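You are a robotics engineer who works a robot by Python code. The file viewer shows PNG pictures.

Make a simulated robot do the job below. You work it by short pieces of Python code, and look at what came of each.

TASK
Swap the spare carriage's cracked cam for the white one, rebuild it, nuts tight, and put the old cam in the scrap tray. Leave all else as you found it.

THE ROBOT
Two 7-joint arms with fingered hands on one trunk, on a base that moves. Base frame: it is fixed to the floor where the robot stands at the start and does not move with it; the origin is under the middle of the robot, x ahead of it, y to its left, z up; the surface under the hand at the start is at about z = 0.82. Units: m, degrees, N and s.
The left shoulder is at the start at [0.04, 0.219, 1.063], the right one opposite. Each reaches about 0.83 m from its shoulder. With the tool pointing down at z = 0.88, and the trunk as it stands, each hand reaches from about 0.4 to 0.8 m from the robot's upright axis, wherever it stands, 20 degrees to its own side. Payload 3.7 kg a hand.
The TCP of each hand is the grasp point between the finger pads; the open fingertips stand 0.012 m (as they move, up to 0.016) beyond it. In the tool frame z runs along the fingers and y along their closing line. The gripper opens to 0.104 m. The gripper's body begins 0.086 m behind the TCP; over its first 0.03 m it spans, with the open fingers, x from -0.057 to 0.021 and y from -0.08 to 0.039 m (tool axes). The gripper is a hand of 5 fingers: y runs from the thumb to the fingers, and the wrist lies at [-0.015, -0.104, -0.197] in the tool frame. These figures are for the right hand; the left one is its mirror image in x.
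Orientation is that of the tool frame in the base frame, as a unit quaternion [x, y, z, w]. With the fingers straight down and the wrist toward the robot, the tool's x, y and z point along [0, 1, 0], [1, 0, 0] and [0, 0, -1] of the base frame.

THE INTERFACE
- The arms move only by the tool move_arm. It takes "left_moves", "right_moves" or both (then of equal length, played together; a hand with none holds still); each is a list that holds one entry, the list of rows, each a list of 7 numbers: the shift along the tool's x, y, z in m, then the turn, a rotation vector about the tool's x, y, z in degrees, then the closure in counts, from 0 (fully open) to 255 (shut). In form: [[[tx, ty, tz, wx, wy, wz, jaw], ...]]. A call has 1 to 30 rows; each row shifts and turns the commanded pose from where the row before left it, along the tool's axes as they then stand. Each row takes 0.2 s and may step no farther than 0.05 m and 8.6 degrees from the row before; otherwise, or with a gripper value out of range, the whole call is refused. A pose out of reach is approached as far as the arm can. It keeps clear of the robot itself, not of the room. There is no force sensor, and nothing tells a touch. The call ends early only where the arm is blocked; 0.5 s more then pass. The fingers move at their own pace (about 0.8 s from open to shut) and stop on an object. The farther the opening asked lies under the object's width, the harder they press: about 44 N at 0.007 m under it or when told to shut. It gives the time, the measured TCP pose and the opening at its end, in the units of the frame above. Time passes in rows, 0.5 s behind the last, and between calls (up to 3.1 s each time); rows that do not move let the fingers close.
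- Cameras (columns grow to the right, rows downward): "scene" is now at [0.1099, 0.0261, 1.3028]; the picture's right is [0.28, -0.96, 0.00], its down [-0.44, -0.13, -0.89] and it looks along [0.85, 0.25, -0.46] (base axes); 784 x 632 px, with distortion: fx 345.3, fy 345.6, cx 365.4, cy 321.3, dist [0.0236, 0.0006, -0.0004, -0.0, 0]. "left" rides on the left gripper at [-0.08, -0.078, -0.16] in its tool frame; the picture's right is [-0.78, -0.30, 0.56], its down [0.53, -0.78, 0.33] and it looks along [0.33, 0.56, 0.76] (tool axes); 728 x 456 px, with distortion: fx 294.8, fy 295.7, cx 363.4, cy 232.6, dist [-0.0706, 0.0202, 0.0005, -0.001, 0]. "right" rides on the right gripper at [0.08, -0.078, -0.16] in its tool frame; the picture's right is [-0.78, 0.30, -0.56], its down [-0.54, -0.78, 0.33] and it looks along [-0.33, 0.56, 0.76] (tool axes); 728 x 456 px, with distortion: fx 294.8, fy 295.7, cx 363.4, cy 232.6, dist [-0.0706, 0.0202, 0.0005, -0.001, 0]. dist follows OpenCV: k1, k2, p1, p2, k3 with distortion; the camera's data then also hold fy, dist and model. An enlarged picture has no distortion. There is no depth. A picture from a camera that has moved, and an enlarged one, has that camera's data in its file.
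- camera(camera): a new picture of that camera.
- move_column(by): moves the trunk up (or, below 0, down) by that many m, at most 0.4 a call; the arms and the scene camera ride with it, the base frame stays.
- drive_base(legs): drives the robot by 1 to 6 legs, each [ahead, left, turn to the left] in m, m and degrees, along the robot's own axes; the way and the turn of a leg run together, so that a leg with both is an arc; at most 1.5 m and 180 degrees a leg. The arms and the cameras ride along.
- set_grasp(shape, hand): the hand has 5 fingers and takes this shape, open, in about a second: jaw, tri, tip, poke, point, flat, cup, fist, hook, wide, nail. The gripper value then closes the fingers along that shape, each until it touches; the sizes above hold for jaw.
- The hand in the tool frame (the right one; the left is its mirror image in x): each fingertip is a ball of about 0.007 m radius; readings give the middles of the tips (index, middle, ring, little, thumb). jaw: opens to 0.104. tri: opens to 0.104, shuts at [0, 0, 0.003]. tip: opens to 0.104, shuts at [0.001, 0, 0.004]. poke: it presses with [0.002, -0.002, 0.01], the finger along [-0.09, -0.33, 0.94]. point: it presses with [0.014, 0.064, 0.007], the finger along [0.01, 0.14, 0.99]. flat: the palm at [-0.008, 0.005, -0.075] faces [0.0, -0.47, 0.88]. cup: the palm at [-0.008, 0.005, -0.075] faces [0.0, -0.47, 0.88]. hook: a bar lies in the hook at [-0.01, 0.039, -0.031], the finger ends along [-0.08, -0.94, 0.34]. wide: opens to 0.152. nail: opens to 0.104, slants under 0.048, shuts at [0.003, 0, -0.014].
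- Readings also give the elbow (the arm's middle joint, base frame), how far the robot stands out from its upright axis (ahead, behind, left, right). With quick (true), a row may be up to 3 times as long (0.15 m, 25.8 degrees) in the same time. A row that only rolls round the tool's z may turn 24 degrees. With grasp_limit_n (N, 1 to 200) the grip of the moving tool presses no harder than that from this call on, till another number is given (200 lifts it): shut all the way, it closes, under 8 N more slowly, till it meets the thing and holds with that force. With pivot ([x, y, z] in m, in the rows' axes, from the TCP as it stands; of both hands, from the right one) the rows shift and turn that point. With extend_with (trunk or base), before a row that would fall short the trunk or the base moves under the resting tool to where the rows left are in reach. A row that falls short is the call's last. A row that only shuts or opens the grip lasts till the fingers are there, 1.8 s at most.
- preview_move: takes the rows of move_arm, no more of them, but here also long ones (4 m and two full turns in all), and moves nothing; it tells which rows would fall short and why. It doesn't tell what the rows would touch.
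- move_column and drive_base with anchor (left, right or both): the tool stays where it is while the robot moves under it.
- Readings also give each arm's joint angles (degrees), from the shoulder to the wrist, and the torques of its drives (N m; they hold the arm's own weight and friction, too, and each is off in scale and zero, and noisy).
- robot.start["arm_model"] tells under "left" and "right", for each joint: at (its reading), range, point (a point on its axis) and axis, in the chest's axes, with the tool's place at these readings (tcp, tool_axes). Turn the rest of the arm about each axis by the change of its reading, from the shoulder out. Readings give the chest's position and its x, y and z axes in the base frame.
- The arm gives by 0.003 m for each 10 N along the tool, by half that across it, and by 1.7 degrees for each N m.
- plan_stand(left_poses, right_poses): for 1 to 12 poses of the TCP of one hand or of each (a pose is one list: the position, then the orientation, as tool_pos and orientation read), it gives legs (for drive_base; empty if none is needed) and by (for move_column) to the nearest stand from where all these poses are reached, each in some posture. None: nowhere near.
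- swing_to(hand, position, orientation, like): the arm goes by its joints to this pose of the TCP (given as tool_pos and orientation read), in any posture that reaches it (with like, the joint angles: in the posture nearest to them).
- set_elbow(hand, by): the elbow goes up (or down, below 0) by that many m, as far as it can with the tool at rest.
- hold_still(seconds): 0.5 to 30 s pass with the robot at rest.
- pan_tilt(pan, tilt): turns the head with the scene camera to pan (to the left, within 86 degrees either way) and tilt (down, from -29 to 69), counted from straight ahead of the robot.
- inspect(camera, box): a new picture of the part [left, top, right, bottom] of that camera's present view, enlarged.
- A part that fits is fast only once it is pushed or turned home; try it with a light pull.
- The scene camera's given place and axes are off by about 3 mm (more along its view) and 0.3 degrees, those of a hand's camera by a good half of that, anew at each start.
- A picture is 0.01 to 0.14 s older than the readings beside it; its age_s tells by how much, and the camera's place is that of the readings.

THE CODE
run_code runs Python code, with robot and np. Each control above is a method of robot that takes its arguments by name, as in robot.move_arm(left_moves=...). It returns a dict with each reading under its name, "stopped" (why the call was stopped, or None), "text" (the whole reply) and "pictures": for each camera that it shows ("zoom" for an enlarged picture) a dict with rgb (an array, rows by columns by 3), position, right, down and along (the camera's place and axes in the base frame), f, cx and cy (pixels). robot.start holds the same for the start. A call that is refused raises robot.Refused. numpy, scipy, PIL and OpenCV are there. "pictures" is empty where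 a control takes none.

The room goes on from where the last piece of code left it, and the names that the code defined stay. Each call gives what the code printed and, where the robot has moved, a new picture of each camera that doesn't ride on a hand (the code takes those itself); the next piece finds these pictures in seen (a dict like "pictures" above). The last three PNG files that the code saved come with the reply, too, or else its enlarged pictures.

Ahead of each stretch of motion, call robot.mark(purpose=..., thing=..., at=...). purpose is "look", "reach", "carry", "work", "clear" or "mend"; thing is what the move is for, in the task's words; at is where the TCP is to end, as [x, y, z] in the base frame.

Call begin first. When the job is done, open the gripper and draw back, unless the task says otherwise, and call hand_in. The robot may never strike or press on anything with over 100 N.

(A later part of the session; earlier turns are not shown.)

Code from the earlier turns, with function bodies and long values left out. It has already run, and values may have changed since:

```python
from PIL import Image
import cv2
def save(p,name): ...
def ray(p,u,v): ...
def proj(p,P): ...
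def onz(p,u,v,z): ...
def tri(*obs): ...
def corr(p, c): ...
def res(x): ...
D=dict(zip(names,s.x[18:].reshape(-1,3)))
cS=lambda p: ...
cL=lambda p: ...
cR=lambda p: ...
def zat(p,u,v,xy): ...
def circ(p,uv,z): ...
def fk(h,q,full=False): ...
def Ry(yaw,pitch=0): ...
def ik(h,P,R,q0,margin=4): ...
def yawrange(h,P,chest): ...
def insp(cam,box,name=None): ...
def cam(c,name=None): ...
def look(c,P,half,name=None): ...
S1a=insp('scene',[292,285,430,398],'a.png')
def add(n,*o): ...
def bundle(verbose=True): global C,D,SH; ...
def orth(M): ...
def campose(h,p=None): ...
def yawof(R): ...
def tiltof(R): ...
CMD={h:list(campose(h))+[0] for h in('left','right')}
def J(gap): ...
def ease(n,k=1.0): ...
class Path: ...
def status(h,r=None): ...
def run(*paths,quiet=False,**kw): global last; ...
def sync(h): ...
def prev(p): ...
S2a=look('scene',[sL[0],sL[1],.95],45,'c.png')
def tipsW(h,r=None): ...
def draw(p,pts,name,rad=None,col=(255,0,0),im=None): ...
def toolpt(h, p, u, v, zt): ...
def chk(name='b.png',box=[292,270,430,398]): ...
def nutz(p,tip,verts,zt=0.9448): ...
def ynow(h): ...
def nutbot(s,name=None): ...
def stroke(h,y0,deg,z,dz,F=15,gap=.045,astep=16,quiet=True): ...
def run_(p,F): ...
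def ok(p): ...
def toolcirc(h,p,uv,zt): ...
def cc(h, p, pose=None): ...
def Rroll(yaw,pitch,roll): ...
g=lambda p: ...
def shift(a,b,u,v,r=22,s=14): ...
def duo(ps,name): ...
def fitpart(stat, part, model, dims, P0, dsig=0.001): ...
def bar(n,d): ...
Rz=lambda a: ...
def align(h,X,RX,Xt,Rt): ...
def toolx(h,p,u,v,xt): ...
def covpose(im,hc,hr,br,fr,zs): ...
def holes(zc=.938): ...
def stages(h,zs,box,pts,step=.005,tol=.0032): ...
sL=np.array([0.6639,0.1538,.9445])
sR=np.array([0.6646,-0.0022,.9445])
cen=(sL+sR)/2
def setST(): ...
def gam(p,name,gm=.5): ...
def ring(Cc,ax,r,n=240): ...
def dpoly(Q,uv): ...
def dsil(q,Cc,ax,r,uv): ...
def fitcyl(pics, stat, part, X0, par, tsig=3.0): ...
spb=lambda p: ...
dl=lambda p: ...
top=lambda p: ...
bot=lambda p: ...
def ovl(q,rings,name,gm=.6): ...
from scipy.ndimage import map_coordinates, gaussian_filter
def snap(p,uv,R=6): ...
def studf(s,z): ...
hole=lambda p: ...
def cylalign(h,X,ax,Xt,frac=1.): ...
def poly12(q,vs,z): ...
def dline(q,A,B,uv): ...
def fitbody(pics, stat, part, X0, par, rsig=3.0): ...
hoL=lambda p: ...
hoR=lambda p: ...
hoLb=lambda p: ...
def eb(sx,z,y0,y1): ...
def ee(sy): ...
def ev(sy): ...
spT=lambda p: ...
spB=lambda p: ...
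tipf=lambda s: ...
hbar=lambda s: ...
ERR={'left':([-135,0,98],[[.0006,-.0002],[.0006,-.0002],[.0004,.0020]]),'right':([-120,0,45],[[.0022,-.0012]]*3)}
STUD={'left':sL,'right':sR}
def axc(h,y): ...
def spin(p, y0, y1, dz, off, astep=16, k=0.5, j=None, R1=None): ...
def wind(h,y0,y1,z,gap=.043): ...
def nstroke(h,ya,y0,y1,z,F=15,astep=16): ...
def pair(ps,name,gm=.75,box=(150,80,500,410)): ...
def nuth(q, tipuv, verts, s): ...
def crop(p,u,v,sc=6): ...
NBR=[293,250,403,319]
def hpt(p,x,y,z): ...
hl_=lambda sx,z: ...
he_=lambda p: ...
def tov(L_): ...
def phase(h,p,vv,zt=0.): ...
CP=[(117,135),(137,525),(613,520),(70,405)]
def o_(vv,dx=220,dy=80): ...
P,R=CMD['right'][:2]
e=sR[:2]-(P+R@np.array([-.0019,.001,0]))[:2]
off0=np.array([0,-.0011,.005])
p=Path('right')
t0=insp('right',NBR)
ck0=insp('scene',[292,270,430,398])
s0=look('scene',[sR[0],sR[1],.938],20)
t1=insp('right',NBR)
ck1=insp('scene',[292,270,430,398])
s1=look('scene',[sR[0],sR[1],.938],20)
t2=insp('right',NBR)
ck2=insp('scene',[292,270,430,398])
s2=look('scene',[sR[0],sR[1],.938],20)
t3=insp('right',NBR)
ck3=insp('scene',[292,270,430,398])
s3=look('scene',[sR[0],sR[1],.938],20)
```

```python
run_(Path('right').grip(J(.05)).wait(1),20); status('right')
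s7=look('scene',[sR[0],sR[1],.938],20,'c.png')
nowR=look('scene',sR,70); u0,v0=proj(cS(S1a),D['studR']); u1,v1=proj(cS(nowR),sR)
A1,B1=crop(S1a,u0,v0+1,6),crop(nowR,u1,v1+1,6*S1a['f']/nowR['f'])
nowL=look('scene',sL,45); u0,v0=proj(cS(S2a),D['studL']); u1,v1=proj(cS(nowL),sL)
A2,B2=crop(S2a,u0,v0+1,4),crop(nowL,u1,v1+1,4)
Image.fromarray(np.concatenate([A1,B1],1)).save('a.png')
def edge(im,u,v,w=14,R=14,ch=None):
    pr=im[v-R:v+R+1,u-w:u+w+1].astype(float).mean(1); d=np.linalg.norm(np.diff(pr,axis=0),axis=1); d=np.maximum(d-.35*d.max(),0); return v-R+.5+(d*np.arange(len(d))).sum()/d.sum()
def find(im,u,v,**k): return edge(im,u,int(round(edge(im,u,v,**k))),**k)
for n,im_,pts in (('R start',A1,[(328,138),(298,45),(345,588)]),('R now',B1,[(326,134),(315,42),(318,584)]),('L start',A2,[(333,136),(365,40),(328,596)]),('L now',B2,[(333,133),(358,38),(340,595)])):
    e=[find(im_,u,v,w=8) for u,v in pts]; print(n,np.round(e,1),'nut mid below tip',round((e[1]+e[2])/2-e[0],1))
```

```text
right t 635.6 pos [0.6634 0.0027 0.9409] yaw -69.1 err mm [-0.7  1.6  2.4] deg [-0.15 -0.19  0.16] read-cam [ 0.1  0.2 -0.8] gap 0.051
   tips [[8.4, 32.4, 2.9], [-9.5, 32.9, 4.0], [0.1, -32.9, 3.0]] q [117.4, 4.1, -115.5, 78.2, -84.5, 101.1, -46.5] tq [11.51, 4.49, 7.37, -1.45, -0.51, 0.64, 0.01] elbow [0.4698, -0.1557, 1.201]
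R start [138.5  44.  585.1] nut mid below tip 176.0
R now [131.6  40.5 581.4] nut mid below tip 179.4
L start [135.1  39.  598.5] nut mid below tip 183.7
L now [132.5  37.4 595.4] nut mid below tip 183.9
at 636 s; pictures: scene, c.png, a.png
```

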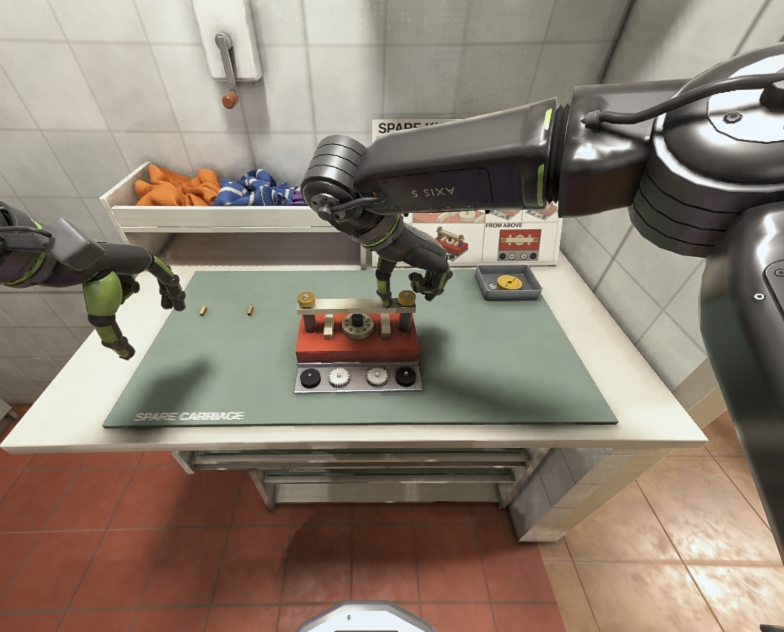

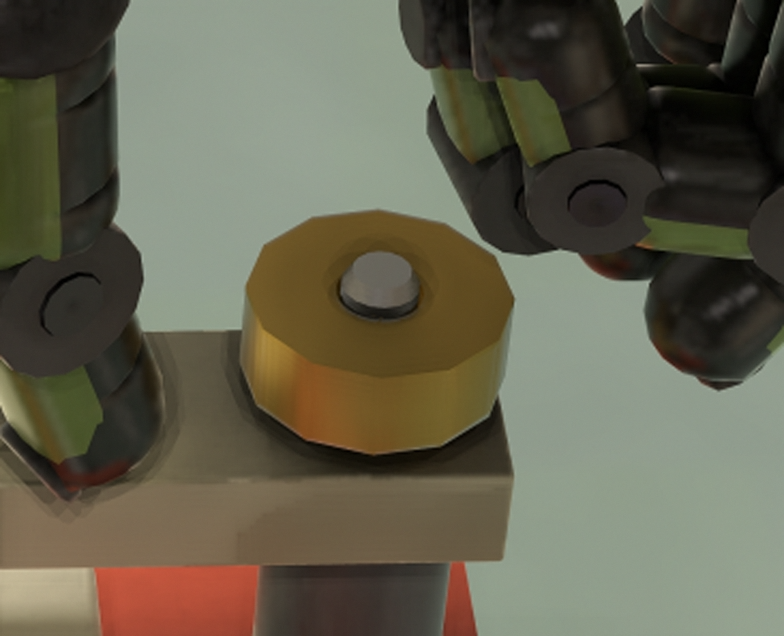

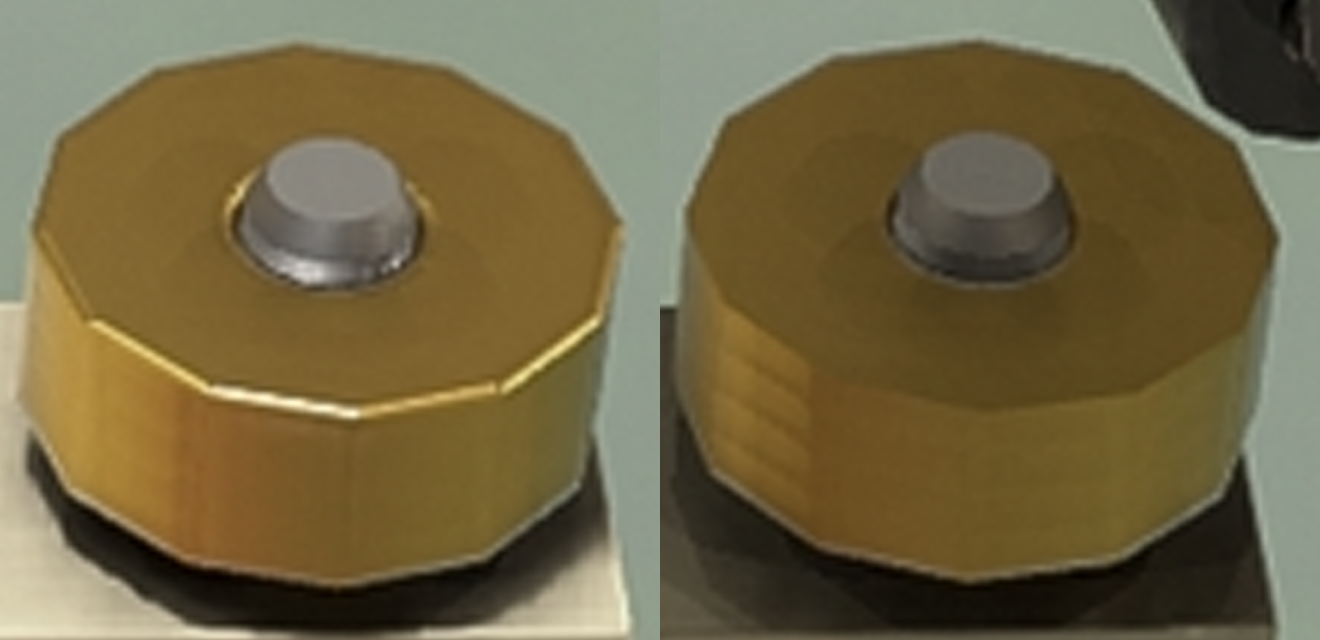

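```python
def reg(A,B,mask):
    a_=cv2.GaussianBlur(A.astype(np.float32),(0,0),2.5); b_=cv2.GaussianBlur(B.astype(np.float32),(0,0),2.5)
    def gm_(x): 
        x=np.log(x+8); return np.sqrt((cv2.Sobel(x,cv2.CV_32F,1,0)**2+cv2.Sobel(x,cv2.CV_32F,0,1)**2).sum(2))
    ga,gb=gm_(a_),gm_(b_); ys,xs=np.nonzero(mask); best=None
    def cost(s): 
        v=map_coordinates(gb,[ys+s[1],xs+s[0]],order=1); return -np.corrcoef(ga[ys,xs],v)[0,1]
    from scipy.optimize import minimize
    s0_=min([(dx,dy) for dx in range(-8,9,2) for dy in range(-8,9,2)],key=cost); r=minimize(cost,s0_,method='Nelder-Mead',options={'initial_simplex':np.array([s0_,np.add(s0_,(1,0)),np.add(s0_,(0,1))],float),'xatol':.02}); return r.x,-r.fun
def band(pts,t=22):
    m=np.zeros((640,660),np.uint8); cv2.polylines(m,[np.array(pts,np.int32)],False,1,t); return m>0
mt=band([(243,215),(262,165),(295,142),(333,135),(370,142),(400,170),(420,205)],18); mtop=band([(240,60),(365,39),(490,58)]); mbot=band([(200,574),(328,597),(460,575)]); mfr=band([(175,400),(300,417),(440,393)])
out=[]
for i in range(5):
    nl=look('scene',sL+[0,0,.0002*i],45); u1,v1=proj(cS(nl),sL); B2=crop(nl,u1,v1+1,4)
    r=[reg(A2,B2,m)[0][1] for m in (mt,mtop,mbot,mfr)]; out.append(np.array(r[1:])-r[0])
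print(np.round(out,2),'mean mm deeper',np.round(np.mean(out)/17.5,3),'deg',np.round(np.mean(out)/17.5/1.25*360))
```

```text
[[ 0.73 -1.14  0.39]
 [ 0.68 -1.13  0.38]
 [ 0.68  0.02  0.97]
 [ 0.66  0.02  0.97]
 [ 0.63 -0.01  0.95]] mean mm deeper 0.018 deg 5.0
at 636 s; pictures: 1283_zoom.png, 1285_zoom.png, 1287_zoom.png
```

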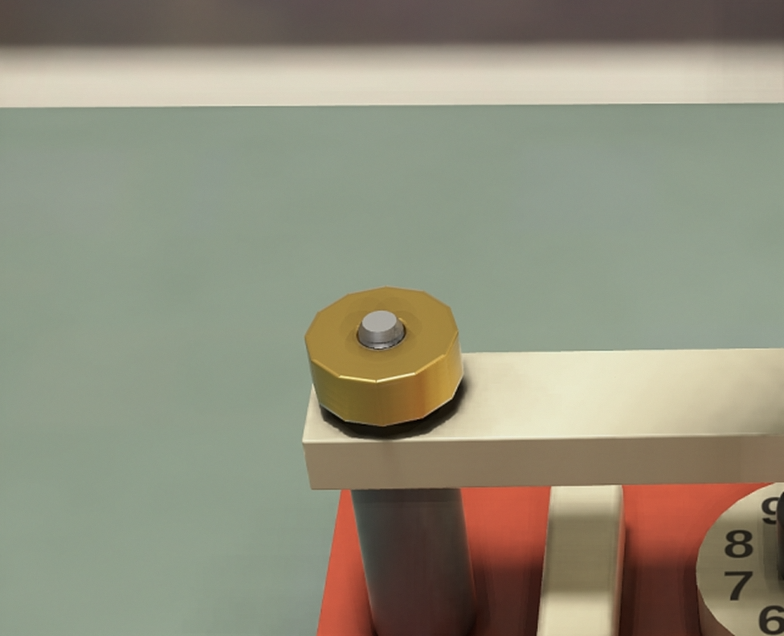

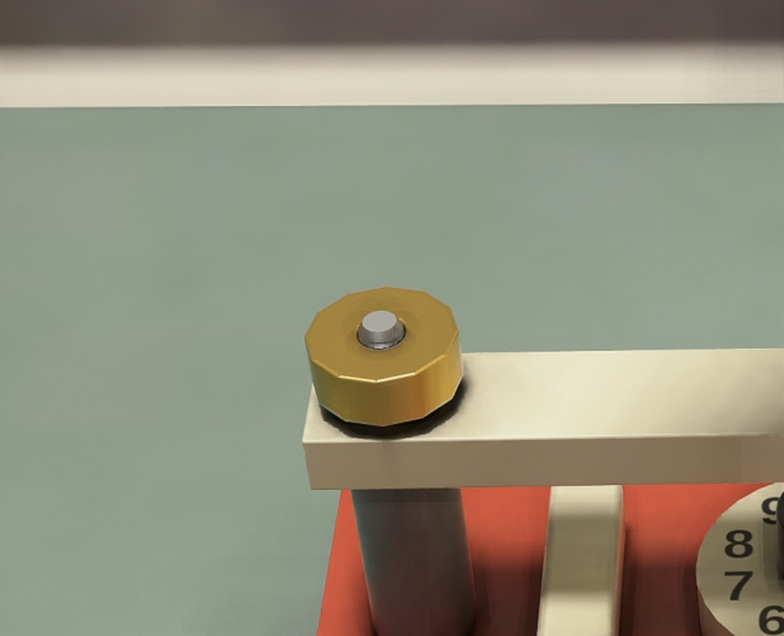

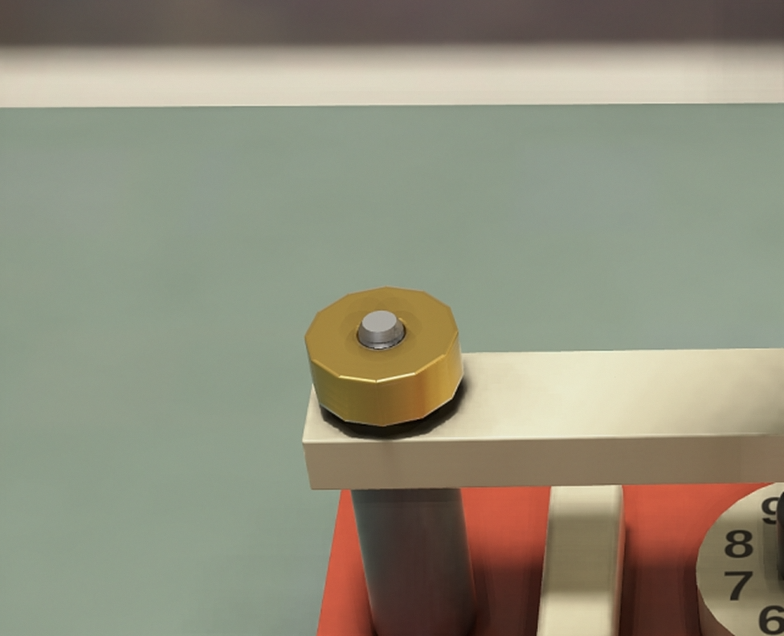

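```python
print('R now',nuth(cS(s7),(380,269),[(377,209),(441,221),(491,255),(514,299),(501,341),(455,370),(384,377),(314,365),(263,332),(244,288),(262,246),(312,218)],sR))
bl=look('scene',sL-[0,0,.006],20,'b.png')
P=CMD['right'][0]
p=Path('right').line([P[0],P[1],.966],step=.02,k=0).line([sL[0]-.001,sL[1]-.002,.97],Ry(17.9),step=.05,astep=8.5,k=0).line([sL[0]-.001,sL[1]-.002,.939],step=.03,k=0).turn(-40,astep=10,k=0); prev(p)
```

```text
R now (np.float64(3.03), np.float64(13.54), -3.5, array([ 0.03,  0.23, -0.08,  0.13,  0.38,  0.27, -0.34, -0.06, -0.05, -0.13, -0.16, -0.23]))
every row is in reach
right fingertips at the last pose, as now bent (base frame): [[0.693, 0.156, 0.937], [0.687, 0.14, 0.937], [0.645, 0.14, 0.997], [0.64, 0.13, 1.003], [0.63, 0.173, 0.938]]
at 636 s; pictures: scene, b.png
```

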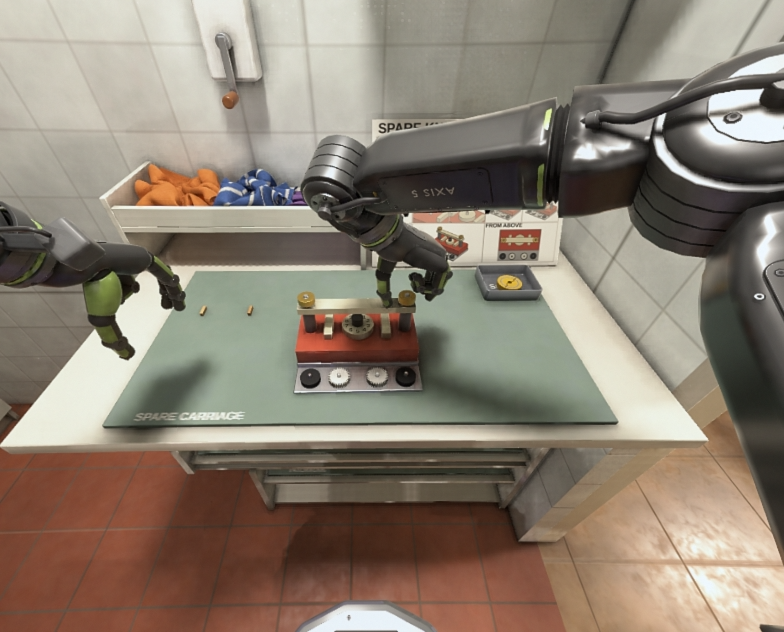

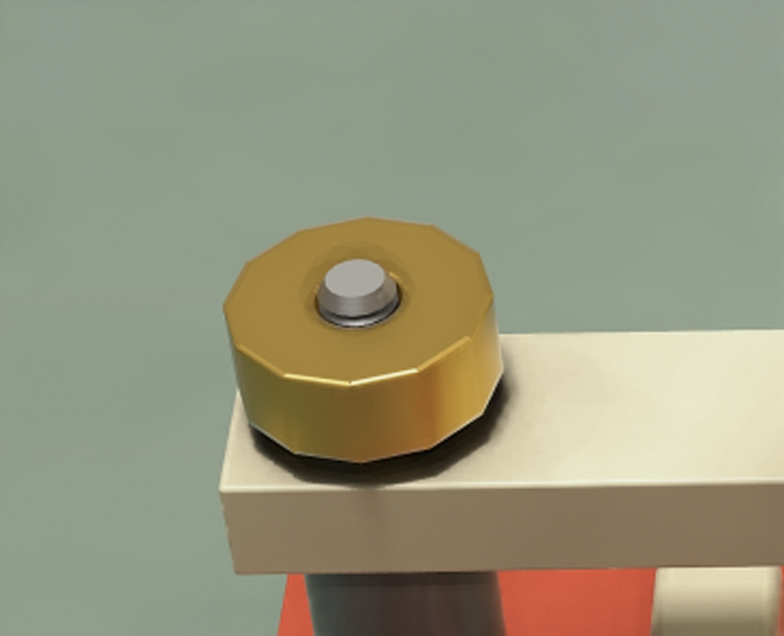

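```python
sL[:2]=onz(cS(bl),355,277,.9445)[:2]; print(sL)
robot.mark(purpose='reach',thing='left nut',at=[float(sL[0]),float(sL[1]),.9408])
P=CMD['right'][0]; R=Ry(17.9); T=np.array([sL[0]-.001,sL[1]-.0015,.957])-R@[0,-.0011,0]
p=Path('right').line([P[0],P[1],.958],step=.012,k=.3).arc(T,R,j=J(.046),up0=.03,up1=.03,step=.03,k=.3); print([np.round(q[0],3) for q in p.p]); ok(p)
run(p,grasp_limit_n=24)
t0=insp('right',[280,255,390,324],'a.png')
```

```text
[0.6616 0.1601 0.9445]
[array([0.664, 0.001, 0.938]), array([0.664, 0.001, 0.948]), array([0.664, 0.001, 0.958]), array([0.664, 0.006, 0.966]), array([0.664, 0.016, 0.972]), array([0.664, 0.028, 0.975]), array([0.663, 0.042, 0.978]), array([0.663, 0.057, 0.979]), array([0.663, 0.072, 0.98 ]), array([0.663, 0.088, 0.98 ]), array([0.663, 0.103, 0.979]), array([0.662, 0.118, 0.977]), array([0.662, 0.132, 0.975]), array([0.662, 0.144, 0.971]), array([0.662, 0.154, 0.965]), array([0.662, 0.159, 0.957])]
["right joints allow a turn about the tool's z of: [70.0, -40.0]"]
right t 639.1 pos [0.6624 0.1626 0.9575] yaw 17.8 err mm [0.7 3.7 0.5] deg [-0.02 -0.08 -0.05] read-cam [-0.9 -0.1  1.5] gap 0.0451
   tips [[8.0, 29.8, 3.7], [-8.2, 30.0, 4.2], [0.0, -30.8, 2.5]] q [114.3, 5.9, -103.4, 85.8, -99.2, 64.3, -112.5] tq [11.15, 4.09, 10.14, -0.69, -0.49, -0.18, 0.02] elbow [0.4736, -0.1605, 1.1844]
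at 639 s; pictures: scene, a.png
```

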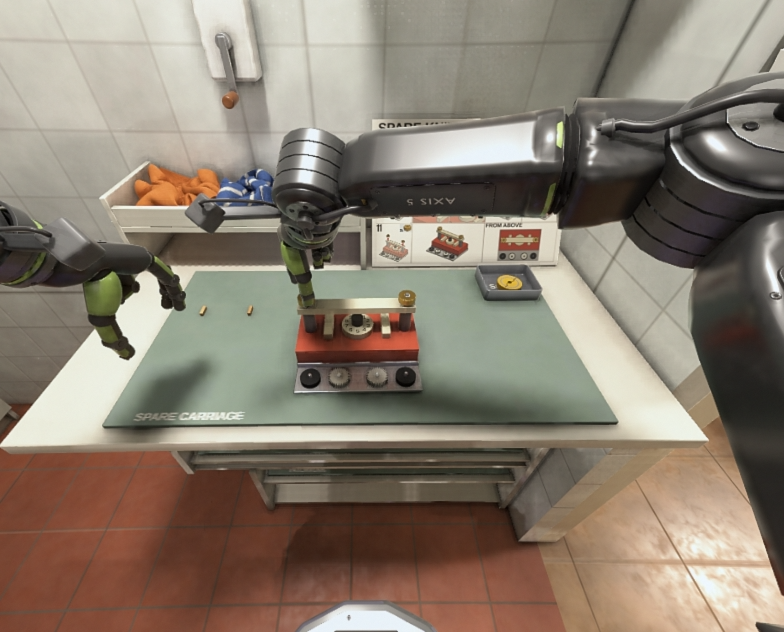

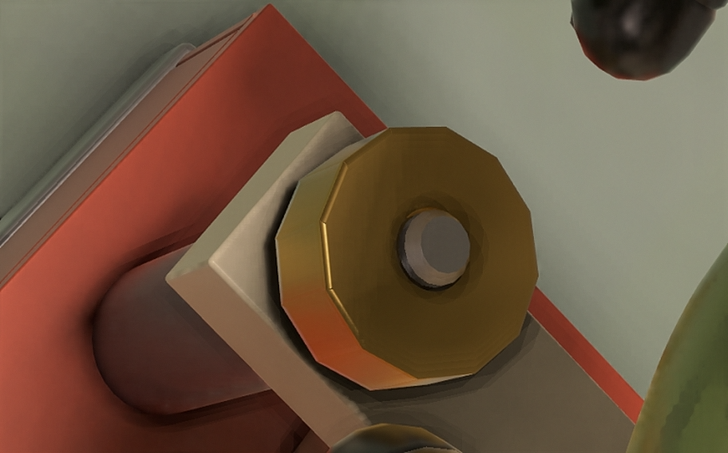

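```python
vv=[(388,127),(445,126),(497,157),(531,212),(539,275),(520,338),(477,375),(418,379),(363,349),(328,289),(322,222),(344,162)]
zs=[.015,.016,.017,.018]; rr=[toolcirc('right',t0,vv,z_) for z_ in zs]; print(rr,phase('right',t0,vv,.0165))
zt=float(np.interp(27.0,[r_[1] for r_ in rr],zs)); zt=.5*(zt+(.9582-.9418)); c_=toolcirc('right',t0,vv,zt)[0]/1000; print(zt,c_)
P,R=CMD['right'][:2]; e=sL[:2]-(P+R@np.array([c_[0],c_[1],0]))[:2]; print(e*1000)
STUD['right']=sL; ERR['right']=([-120,45],[list(e),list(e)])
T=np.r_[sL[:2]-e-(R@off0)[:2],P[2]-zt-.001]; print(T)
robot.mark(purpose='work',thing='left nut',at=[float(sL[0]),float(sL[1]),.9408])
run_(Path('right').line(T,j=J(.041),step=.009).grip(255).wait(2),24); status('right')
t1=insp('right',NBR,'a.png'); ck0=insp('scene',[292,270,430,398])
```

```text
[(array([-0.76, -2.09]), np.float64(26.84)), (array([-1.22, -1.66]), np.float64(26.99)), (array([-1.68, -1.23]), np.float64(27.15)), (array([-2.14, -0.79]), np.float64(27.3))] (np.float64(-14.7), np.float64(3.1), array([-1.4, -1.4]))
0.016231250000000044 [-0.0013 -0.0016]
[1.032  2.8975]
[0.6617 0.1575 0.9398]
right t 642.1 pos [0.6634 0.1595 0.9427] yaw 17.8 err mm [1.7 2.  2.9] deg [-0.24 -0.05 -0.06] read-cam [-1.   0.8 -0.1] gap 0.0176
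   tips [[9.4, 16.1, 4.3], [-8.2, 14.9, 3.7], [0.0, -17.6, 2.5]] q [113.0, 6.2, -104.5, 86.9, -101.1, 63.2, -110.9] tq [10.97, 3.86, 9.67, -0.62, -0.26, -0.21, 0.03] elbow [0.4769, -0.1646, 1.1824]
at 642 s; pictures: scene, a.png
```

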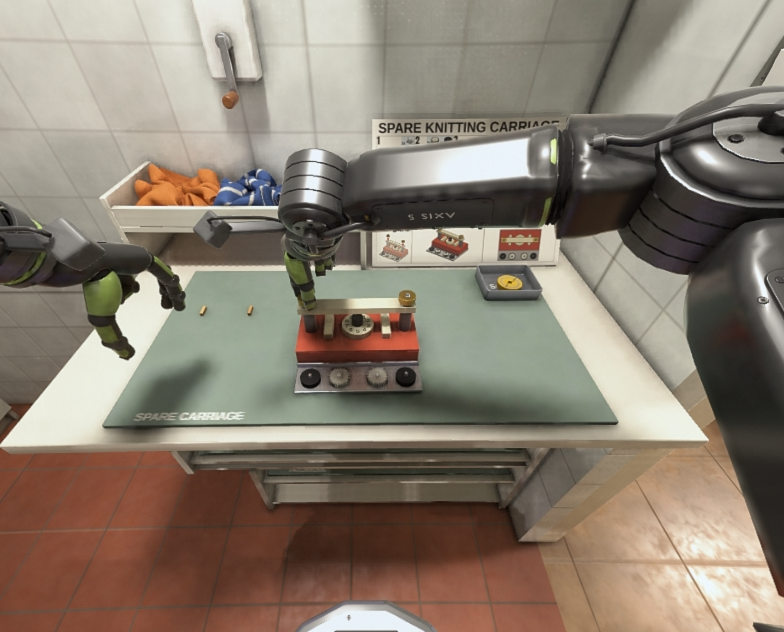

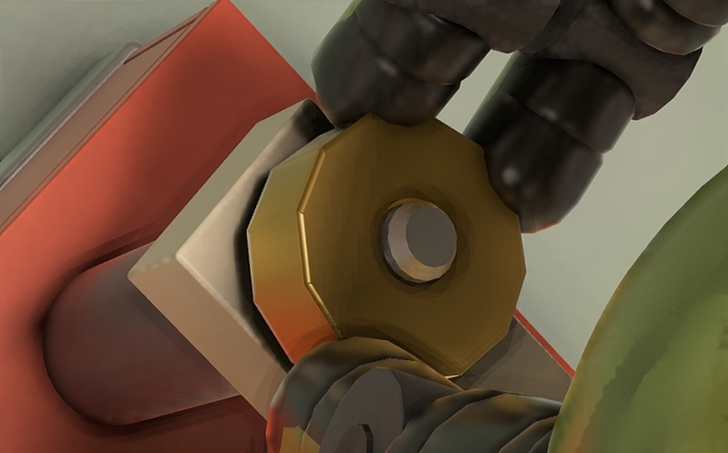

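```python
run_(spin(Path('right'),17.9,0,-.0012,off0,astep=7),25); status('right')
t2=insp('right',NBR); ck1=insp('scene',[292,270,430,398]); CP2=[(617,130),(137,525),(613,520),(70,405)]; print([shift(ck0,ck1,*p_) for p_ in CP2])
pair([t1,t2],'a.png',box=(220,80,580,420),gm=.6)
print(phase('right',t1,[(369,114),(323,149),(300,212),(307,283),(516,214),(526,272),(508,333)]))
```

```text
right t 643.4 pos [0.663  0.1611 0.9422] yaw 0.1 err mm [1.3 3.9 3.6] deg [ 0.24 -0.09  0.14] read-cam [-1.5 -0.5 -1.2] gap 0.0159
   tips [[9.8, 15.1, 3.7], [-8.0, 14.4, 2.7], [-1.5, -16.6, 2.1]] q [115.5, 0.7, -107.2, 84.1, -100.2, 71.5, -93.3] tq [10.58, 5.0, 6.91, -1.35, -0.45, 0.66, 0.02] elbow [0.4696, -0.1327, 1.194]
[(0.99, -0.68, 0.71), (1.47, -0.87, 0.97), (1.37, -0.95, 0.95), (1.62, -0.88, 0.94)]
(np.float64(14.8), np.float64(2.6), array([ 0.8, -1.4]))
at 643 s; pictures: scene, a.png
```

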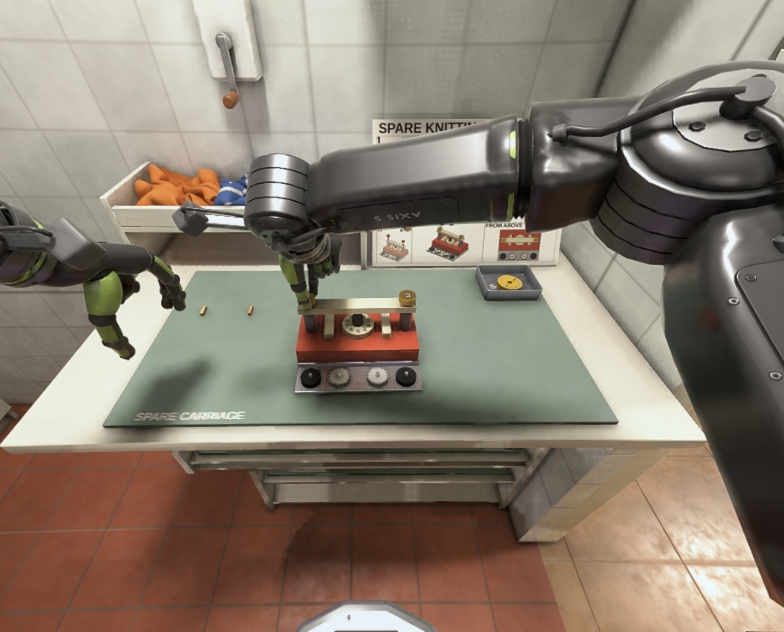

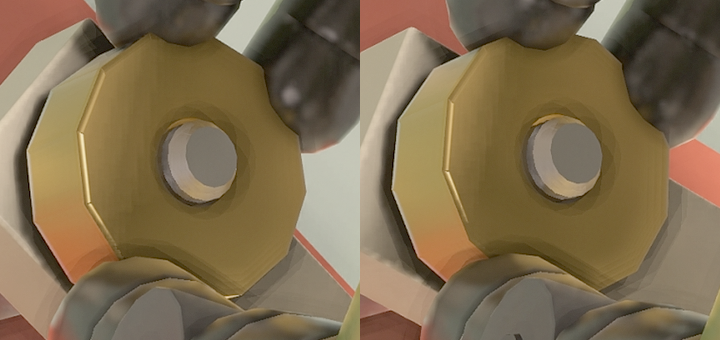

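```python
print(phase('right',t2,o_([(90,102),(87,170),(111,238),(306,150),(307,208),(283,266),(233,38)])))
run_(spin(Path('right').wait(1),0,-14,0,np.array([.0006,-.0011,.005]),astep=6),27); status('right')
t3=insp('right',NBR); ck2=insp('scene',[292,270,430,398]); print([shift(ck1,ck2,*p_) for p_ in CP2])
pair([t2,t3],'a.png',box=(220,80,580,420),gm=.6)
```

```text
(np.float64(4.1), np.float64(4.2), array([ 0.3, -0.7]))
right t 644.6 pos [0.6628 0.1599 0.9419] yaw -13.6 err mm [1.3 3.5 3.3] deg [ 0.18 -0.29  0.41] read-cam [-0.7 -0.1 -1.2] gap 0.0156
   tips [[9.5, 14.5, 3.7], [-6.1, 14.7, 4.2], [-2.7, -16.6, 2.4]] q [110.8, -2.6, -101.8, 79.6, -104.4, 84.4, -83.4] tq [9.65, 5.74, 5.55, -0.87, -0.44, 1.44, 0.02] elbow [0.4779, -0.1159, 1.172]
[(2.73, 3.88, 0.87), (2.95, 2.63, 0.96), (2.05, 2.99, 0.99), (2.86, 2.45, 0.94)]
at 645 s; pictures: scene, a.png
```

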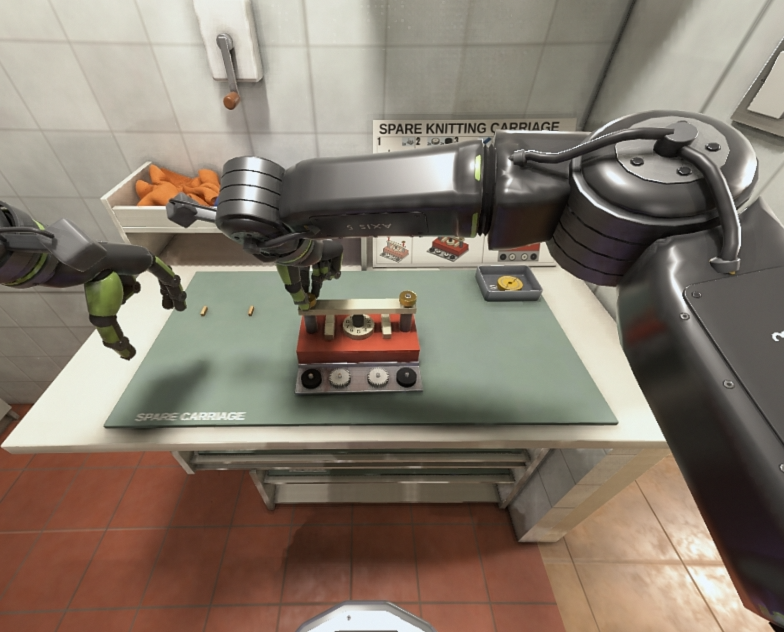

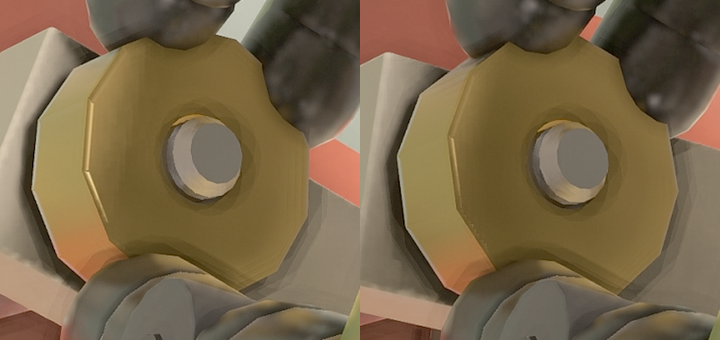

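```python
robot.mark(purpose='clear',thing='left nut',at=[.54,-.2,1.0])
P=CMD['right'][0]
pr=Path('right').grip(J(.05)).wait(1).line([P[0],P[1],.965],step=.014,k=.3).arc([.54,-.2,1.0],Ry(0),j=0,up0=.05,step=.04,k=.4); ok(pr)
pl=Path('left').wait(6).grip(0)
print([np.round(q[0],3) for q in pr.p])
run(pr,pl,grasp_limit_n=20)
_=chk('a.png',[280,270,430,398]); b=insp('scene',[465,250,555,320],'b.png'); c=look('right',[cen[0],cen[1]-.02,.88],130,'c.png')
```

```text
[array([0.662, 0.156, 0.939]), array([0.662, 0.156, 0.939]), array([0.662, 0.156, 0.939]), array([0.662, 0.156, 0.947]), array([0.662, 0.156, 0.957]), array([0.662, 0.156, 0.965]), array([0.657, 0.144, 0.981]), array([0.649, 0.12 , 0.989]), array([0.639, 0.09 , 0.994]), array([0.628, 0.057, 0.996]), array([0.615, 0.021, 0.997]), array([ 0.603, -0.017,  0.997]), array([ 0.59 , -0.054,  0.997]), array([ 0.577, -0.09 ,  0.997]), array([ 0.566, -0.124,  0.997]), array([ 0.556, -0.154,  0.997]), array([ 0.547, -0.179,  0.998]), array([ 0.54, -0.2 ,  1.  ])]
["left joints allow a turn about the tool's z of: [200.0, -150.0]", "right joints allow a turn about the tool's z of: [310.0, -30.0]"]
right t 650.0 pos [ 0.5427 -0.1982  1.0029] yaw -0.1 err mm [2.7 1.8 2.9] deg [-0.05 -0.19 -0.13] read-cam [ 0.9  0.4 -0.5] gap 0.0965
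   tips [[8.8, 58.3, 3.0], [-7.3, 59.1, 3.7], [0.5, -59.6, 0.9]] q [115.9, 72.9, -87.8, 129.7, -98.1, 85.5, -122.8] tq [5.13, -1.81, 8.97, -0.65, -0.69, -0.3, 0.0] elbow [0.2813, -0.4469, 1.1149]
left t 650.0 pos [0.5586 0.3279 0.9819] yaw -11.9 err mm [-1.4 -2.1  1.9] deg [-0.06  0.27  0.1 ] read-cam [0.5 2.9 0.5] gap 0.097
   tips [[-9.7, 57.5, 2.7], [8.8, 59.0, 3.8], [-0.6, -59.2, 0.9]] q [127.9, 73.0, -107.3, 126.3, 85.3, -71.4, 43.7] tq [8.89, -5.67, 4.98, -2.88, -0.42, 0.62, -0.05] elbow [0.2747, 0.5867, 1.1292]
at 652 s; pictures: scene, a.png, b.png, c.png
```

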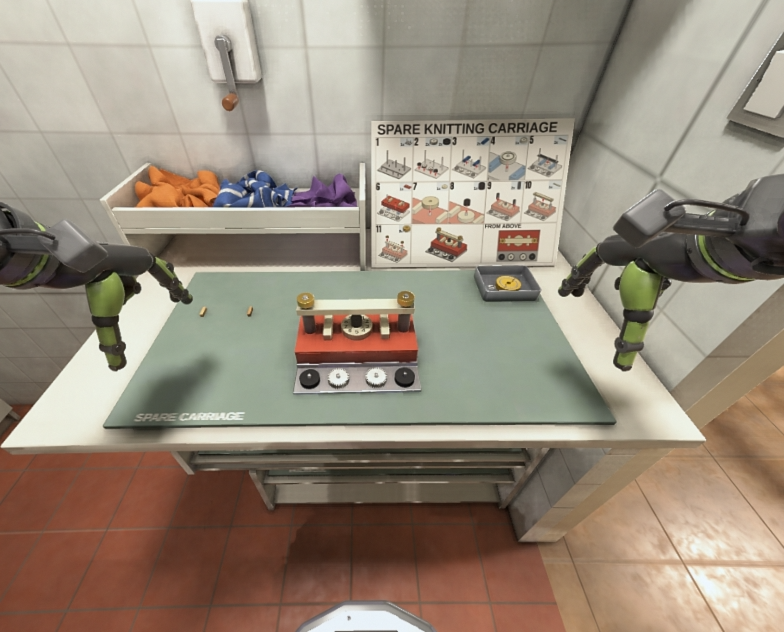

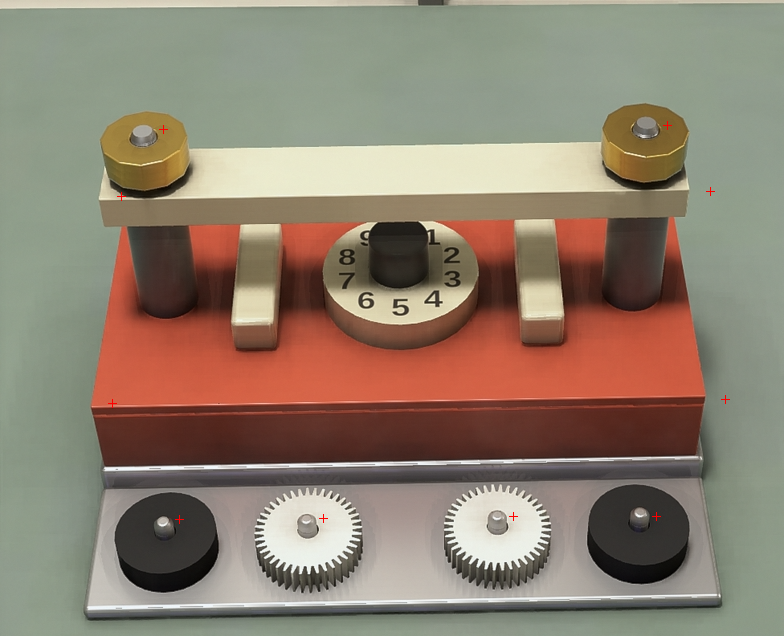

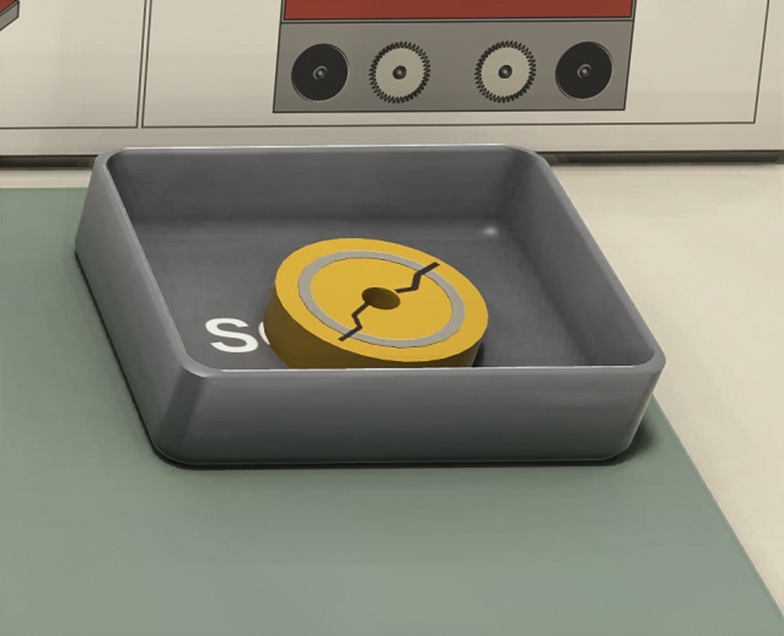

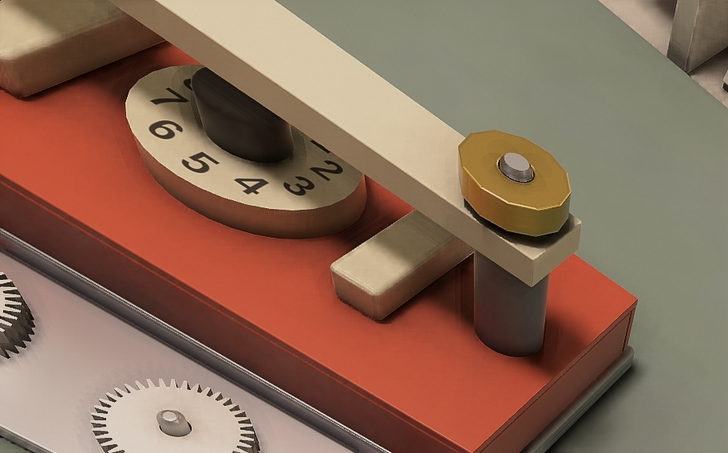

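```python
bl2=look('scene',sL-[0,0,.006],20,'b.png'); br2=look('scene',sR-[0,0,.006],20,'c.png')
u,v=proj(cS(S1a),[.663,.076,.89]); nw=look('scene',[cen[0],cen[1],.88],70)
Image.fromarray(np.concatenate([S1a['rgb'],nw['rgb']],1)).save('a.png')
```

```text
at 655 s; pictures: b.png, c.png, a.png
```

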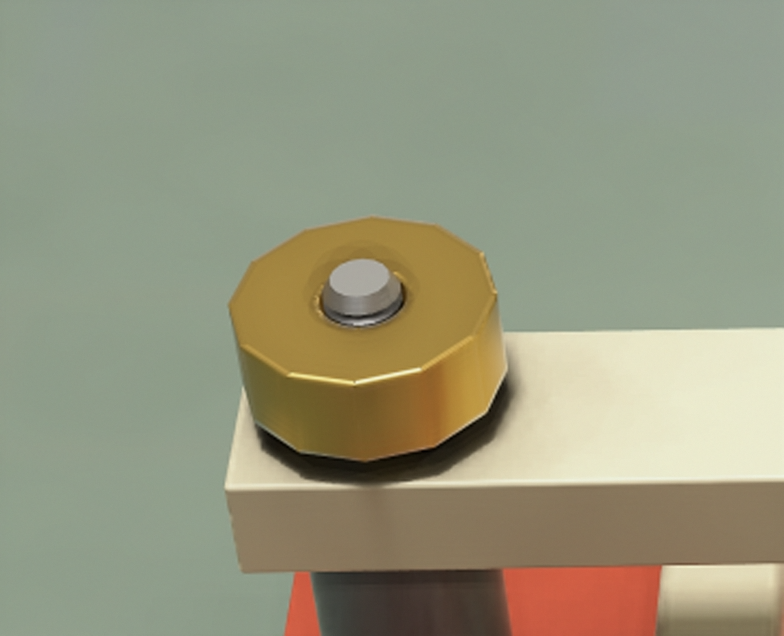

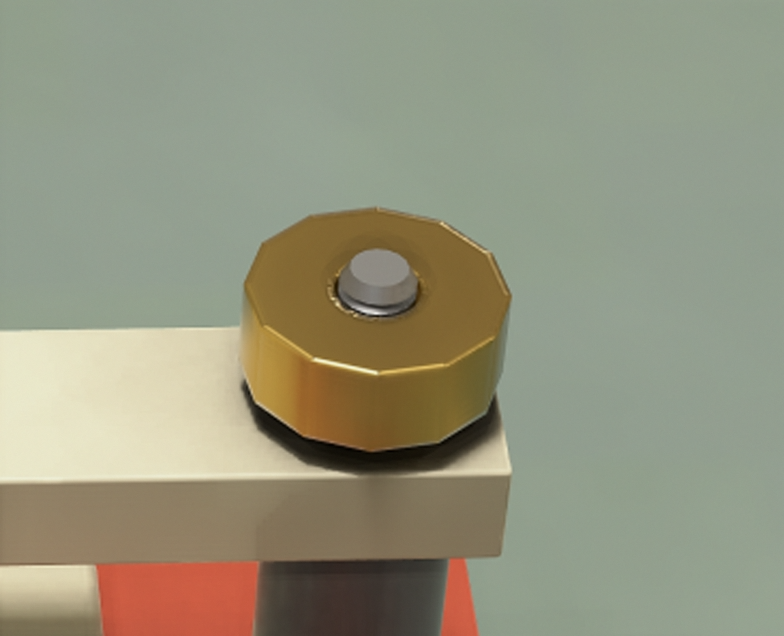

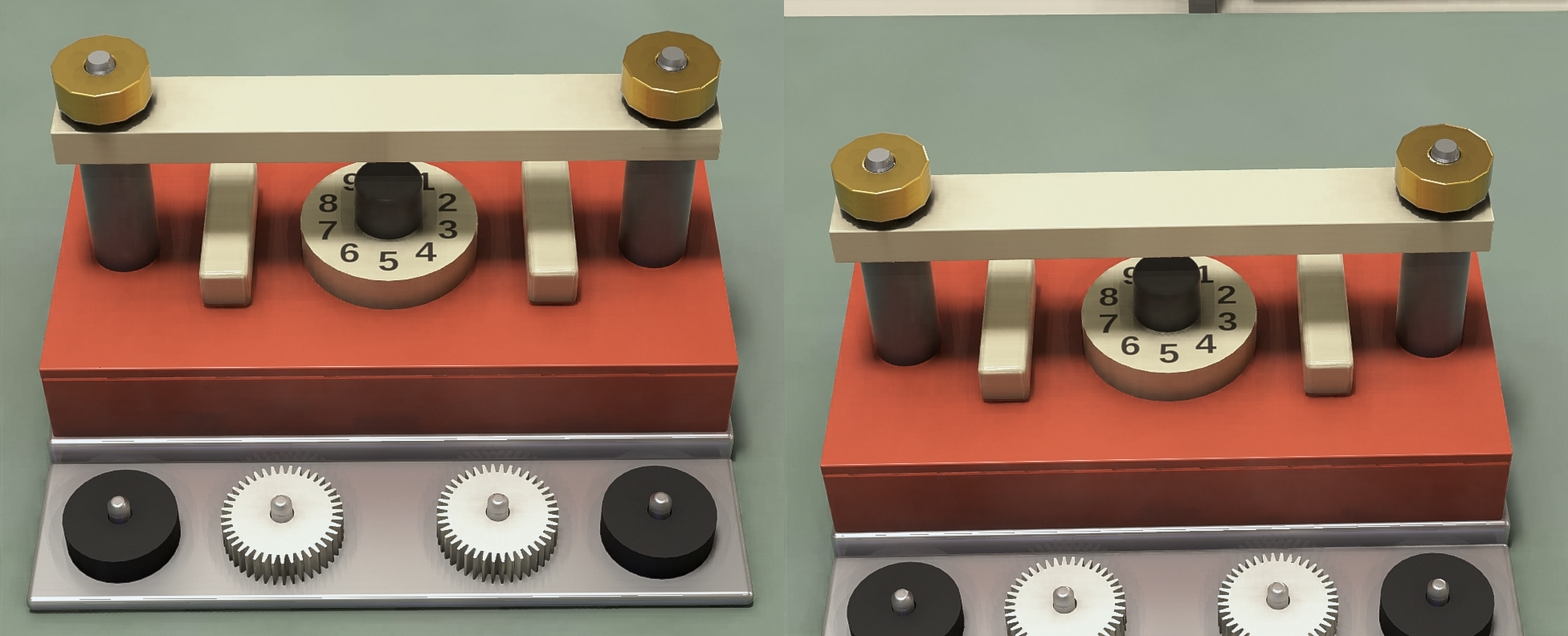

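Request:
hand_in()

```text
Handed in.
```

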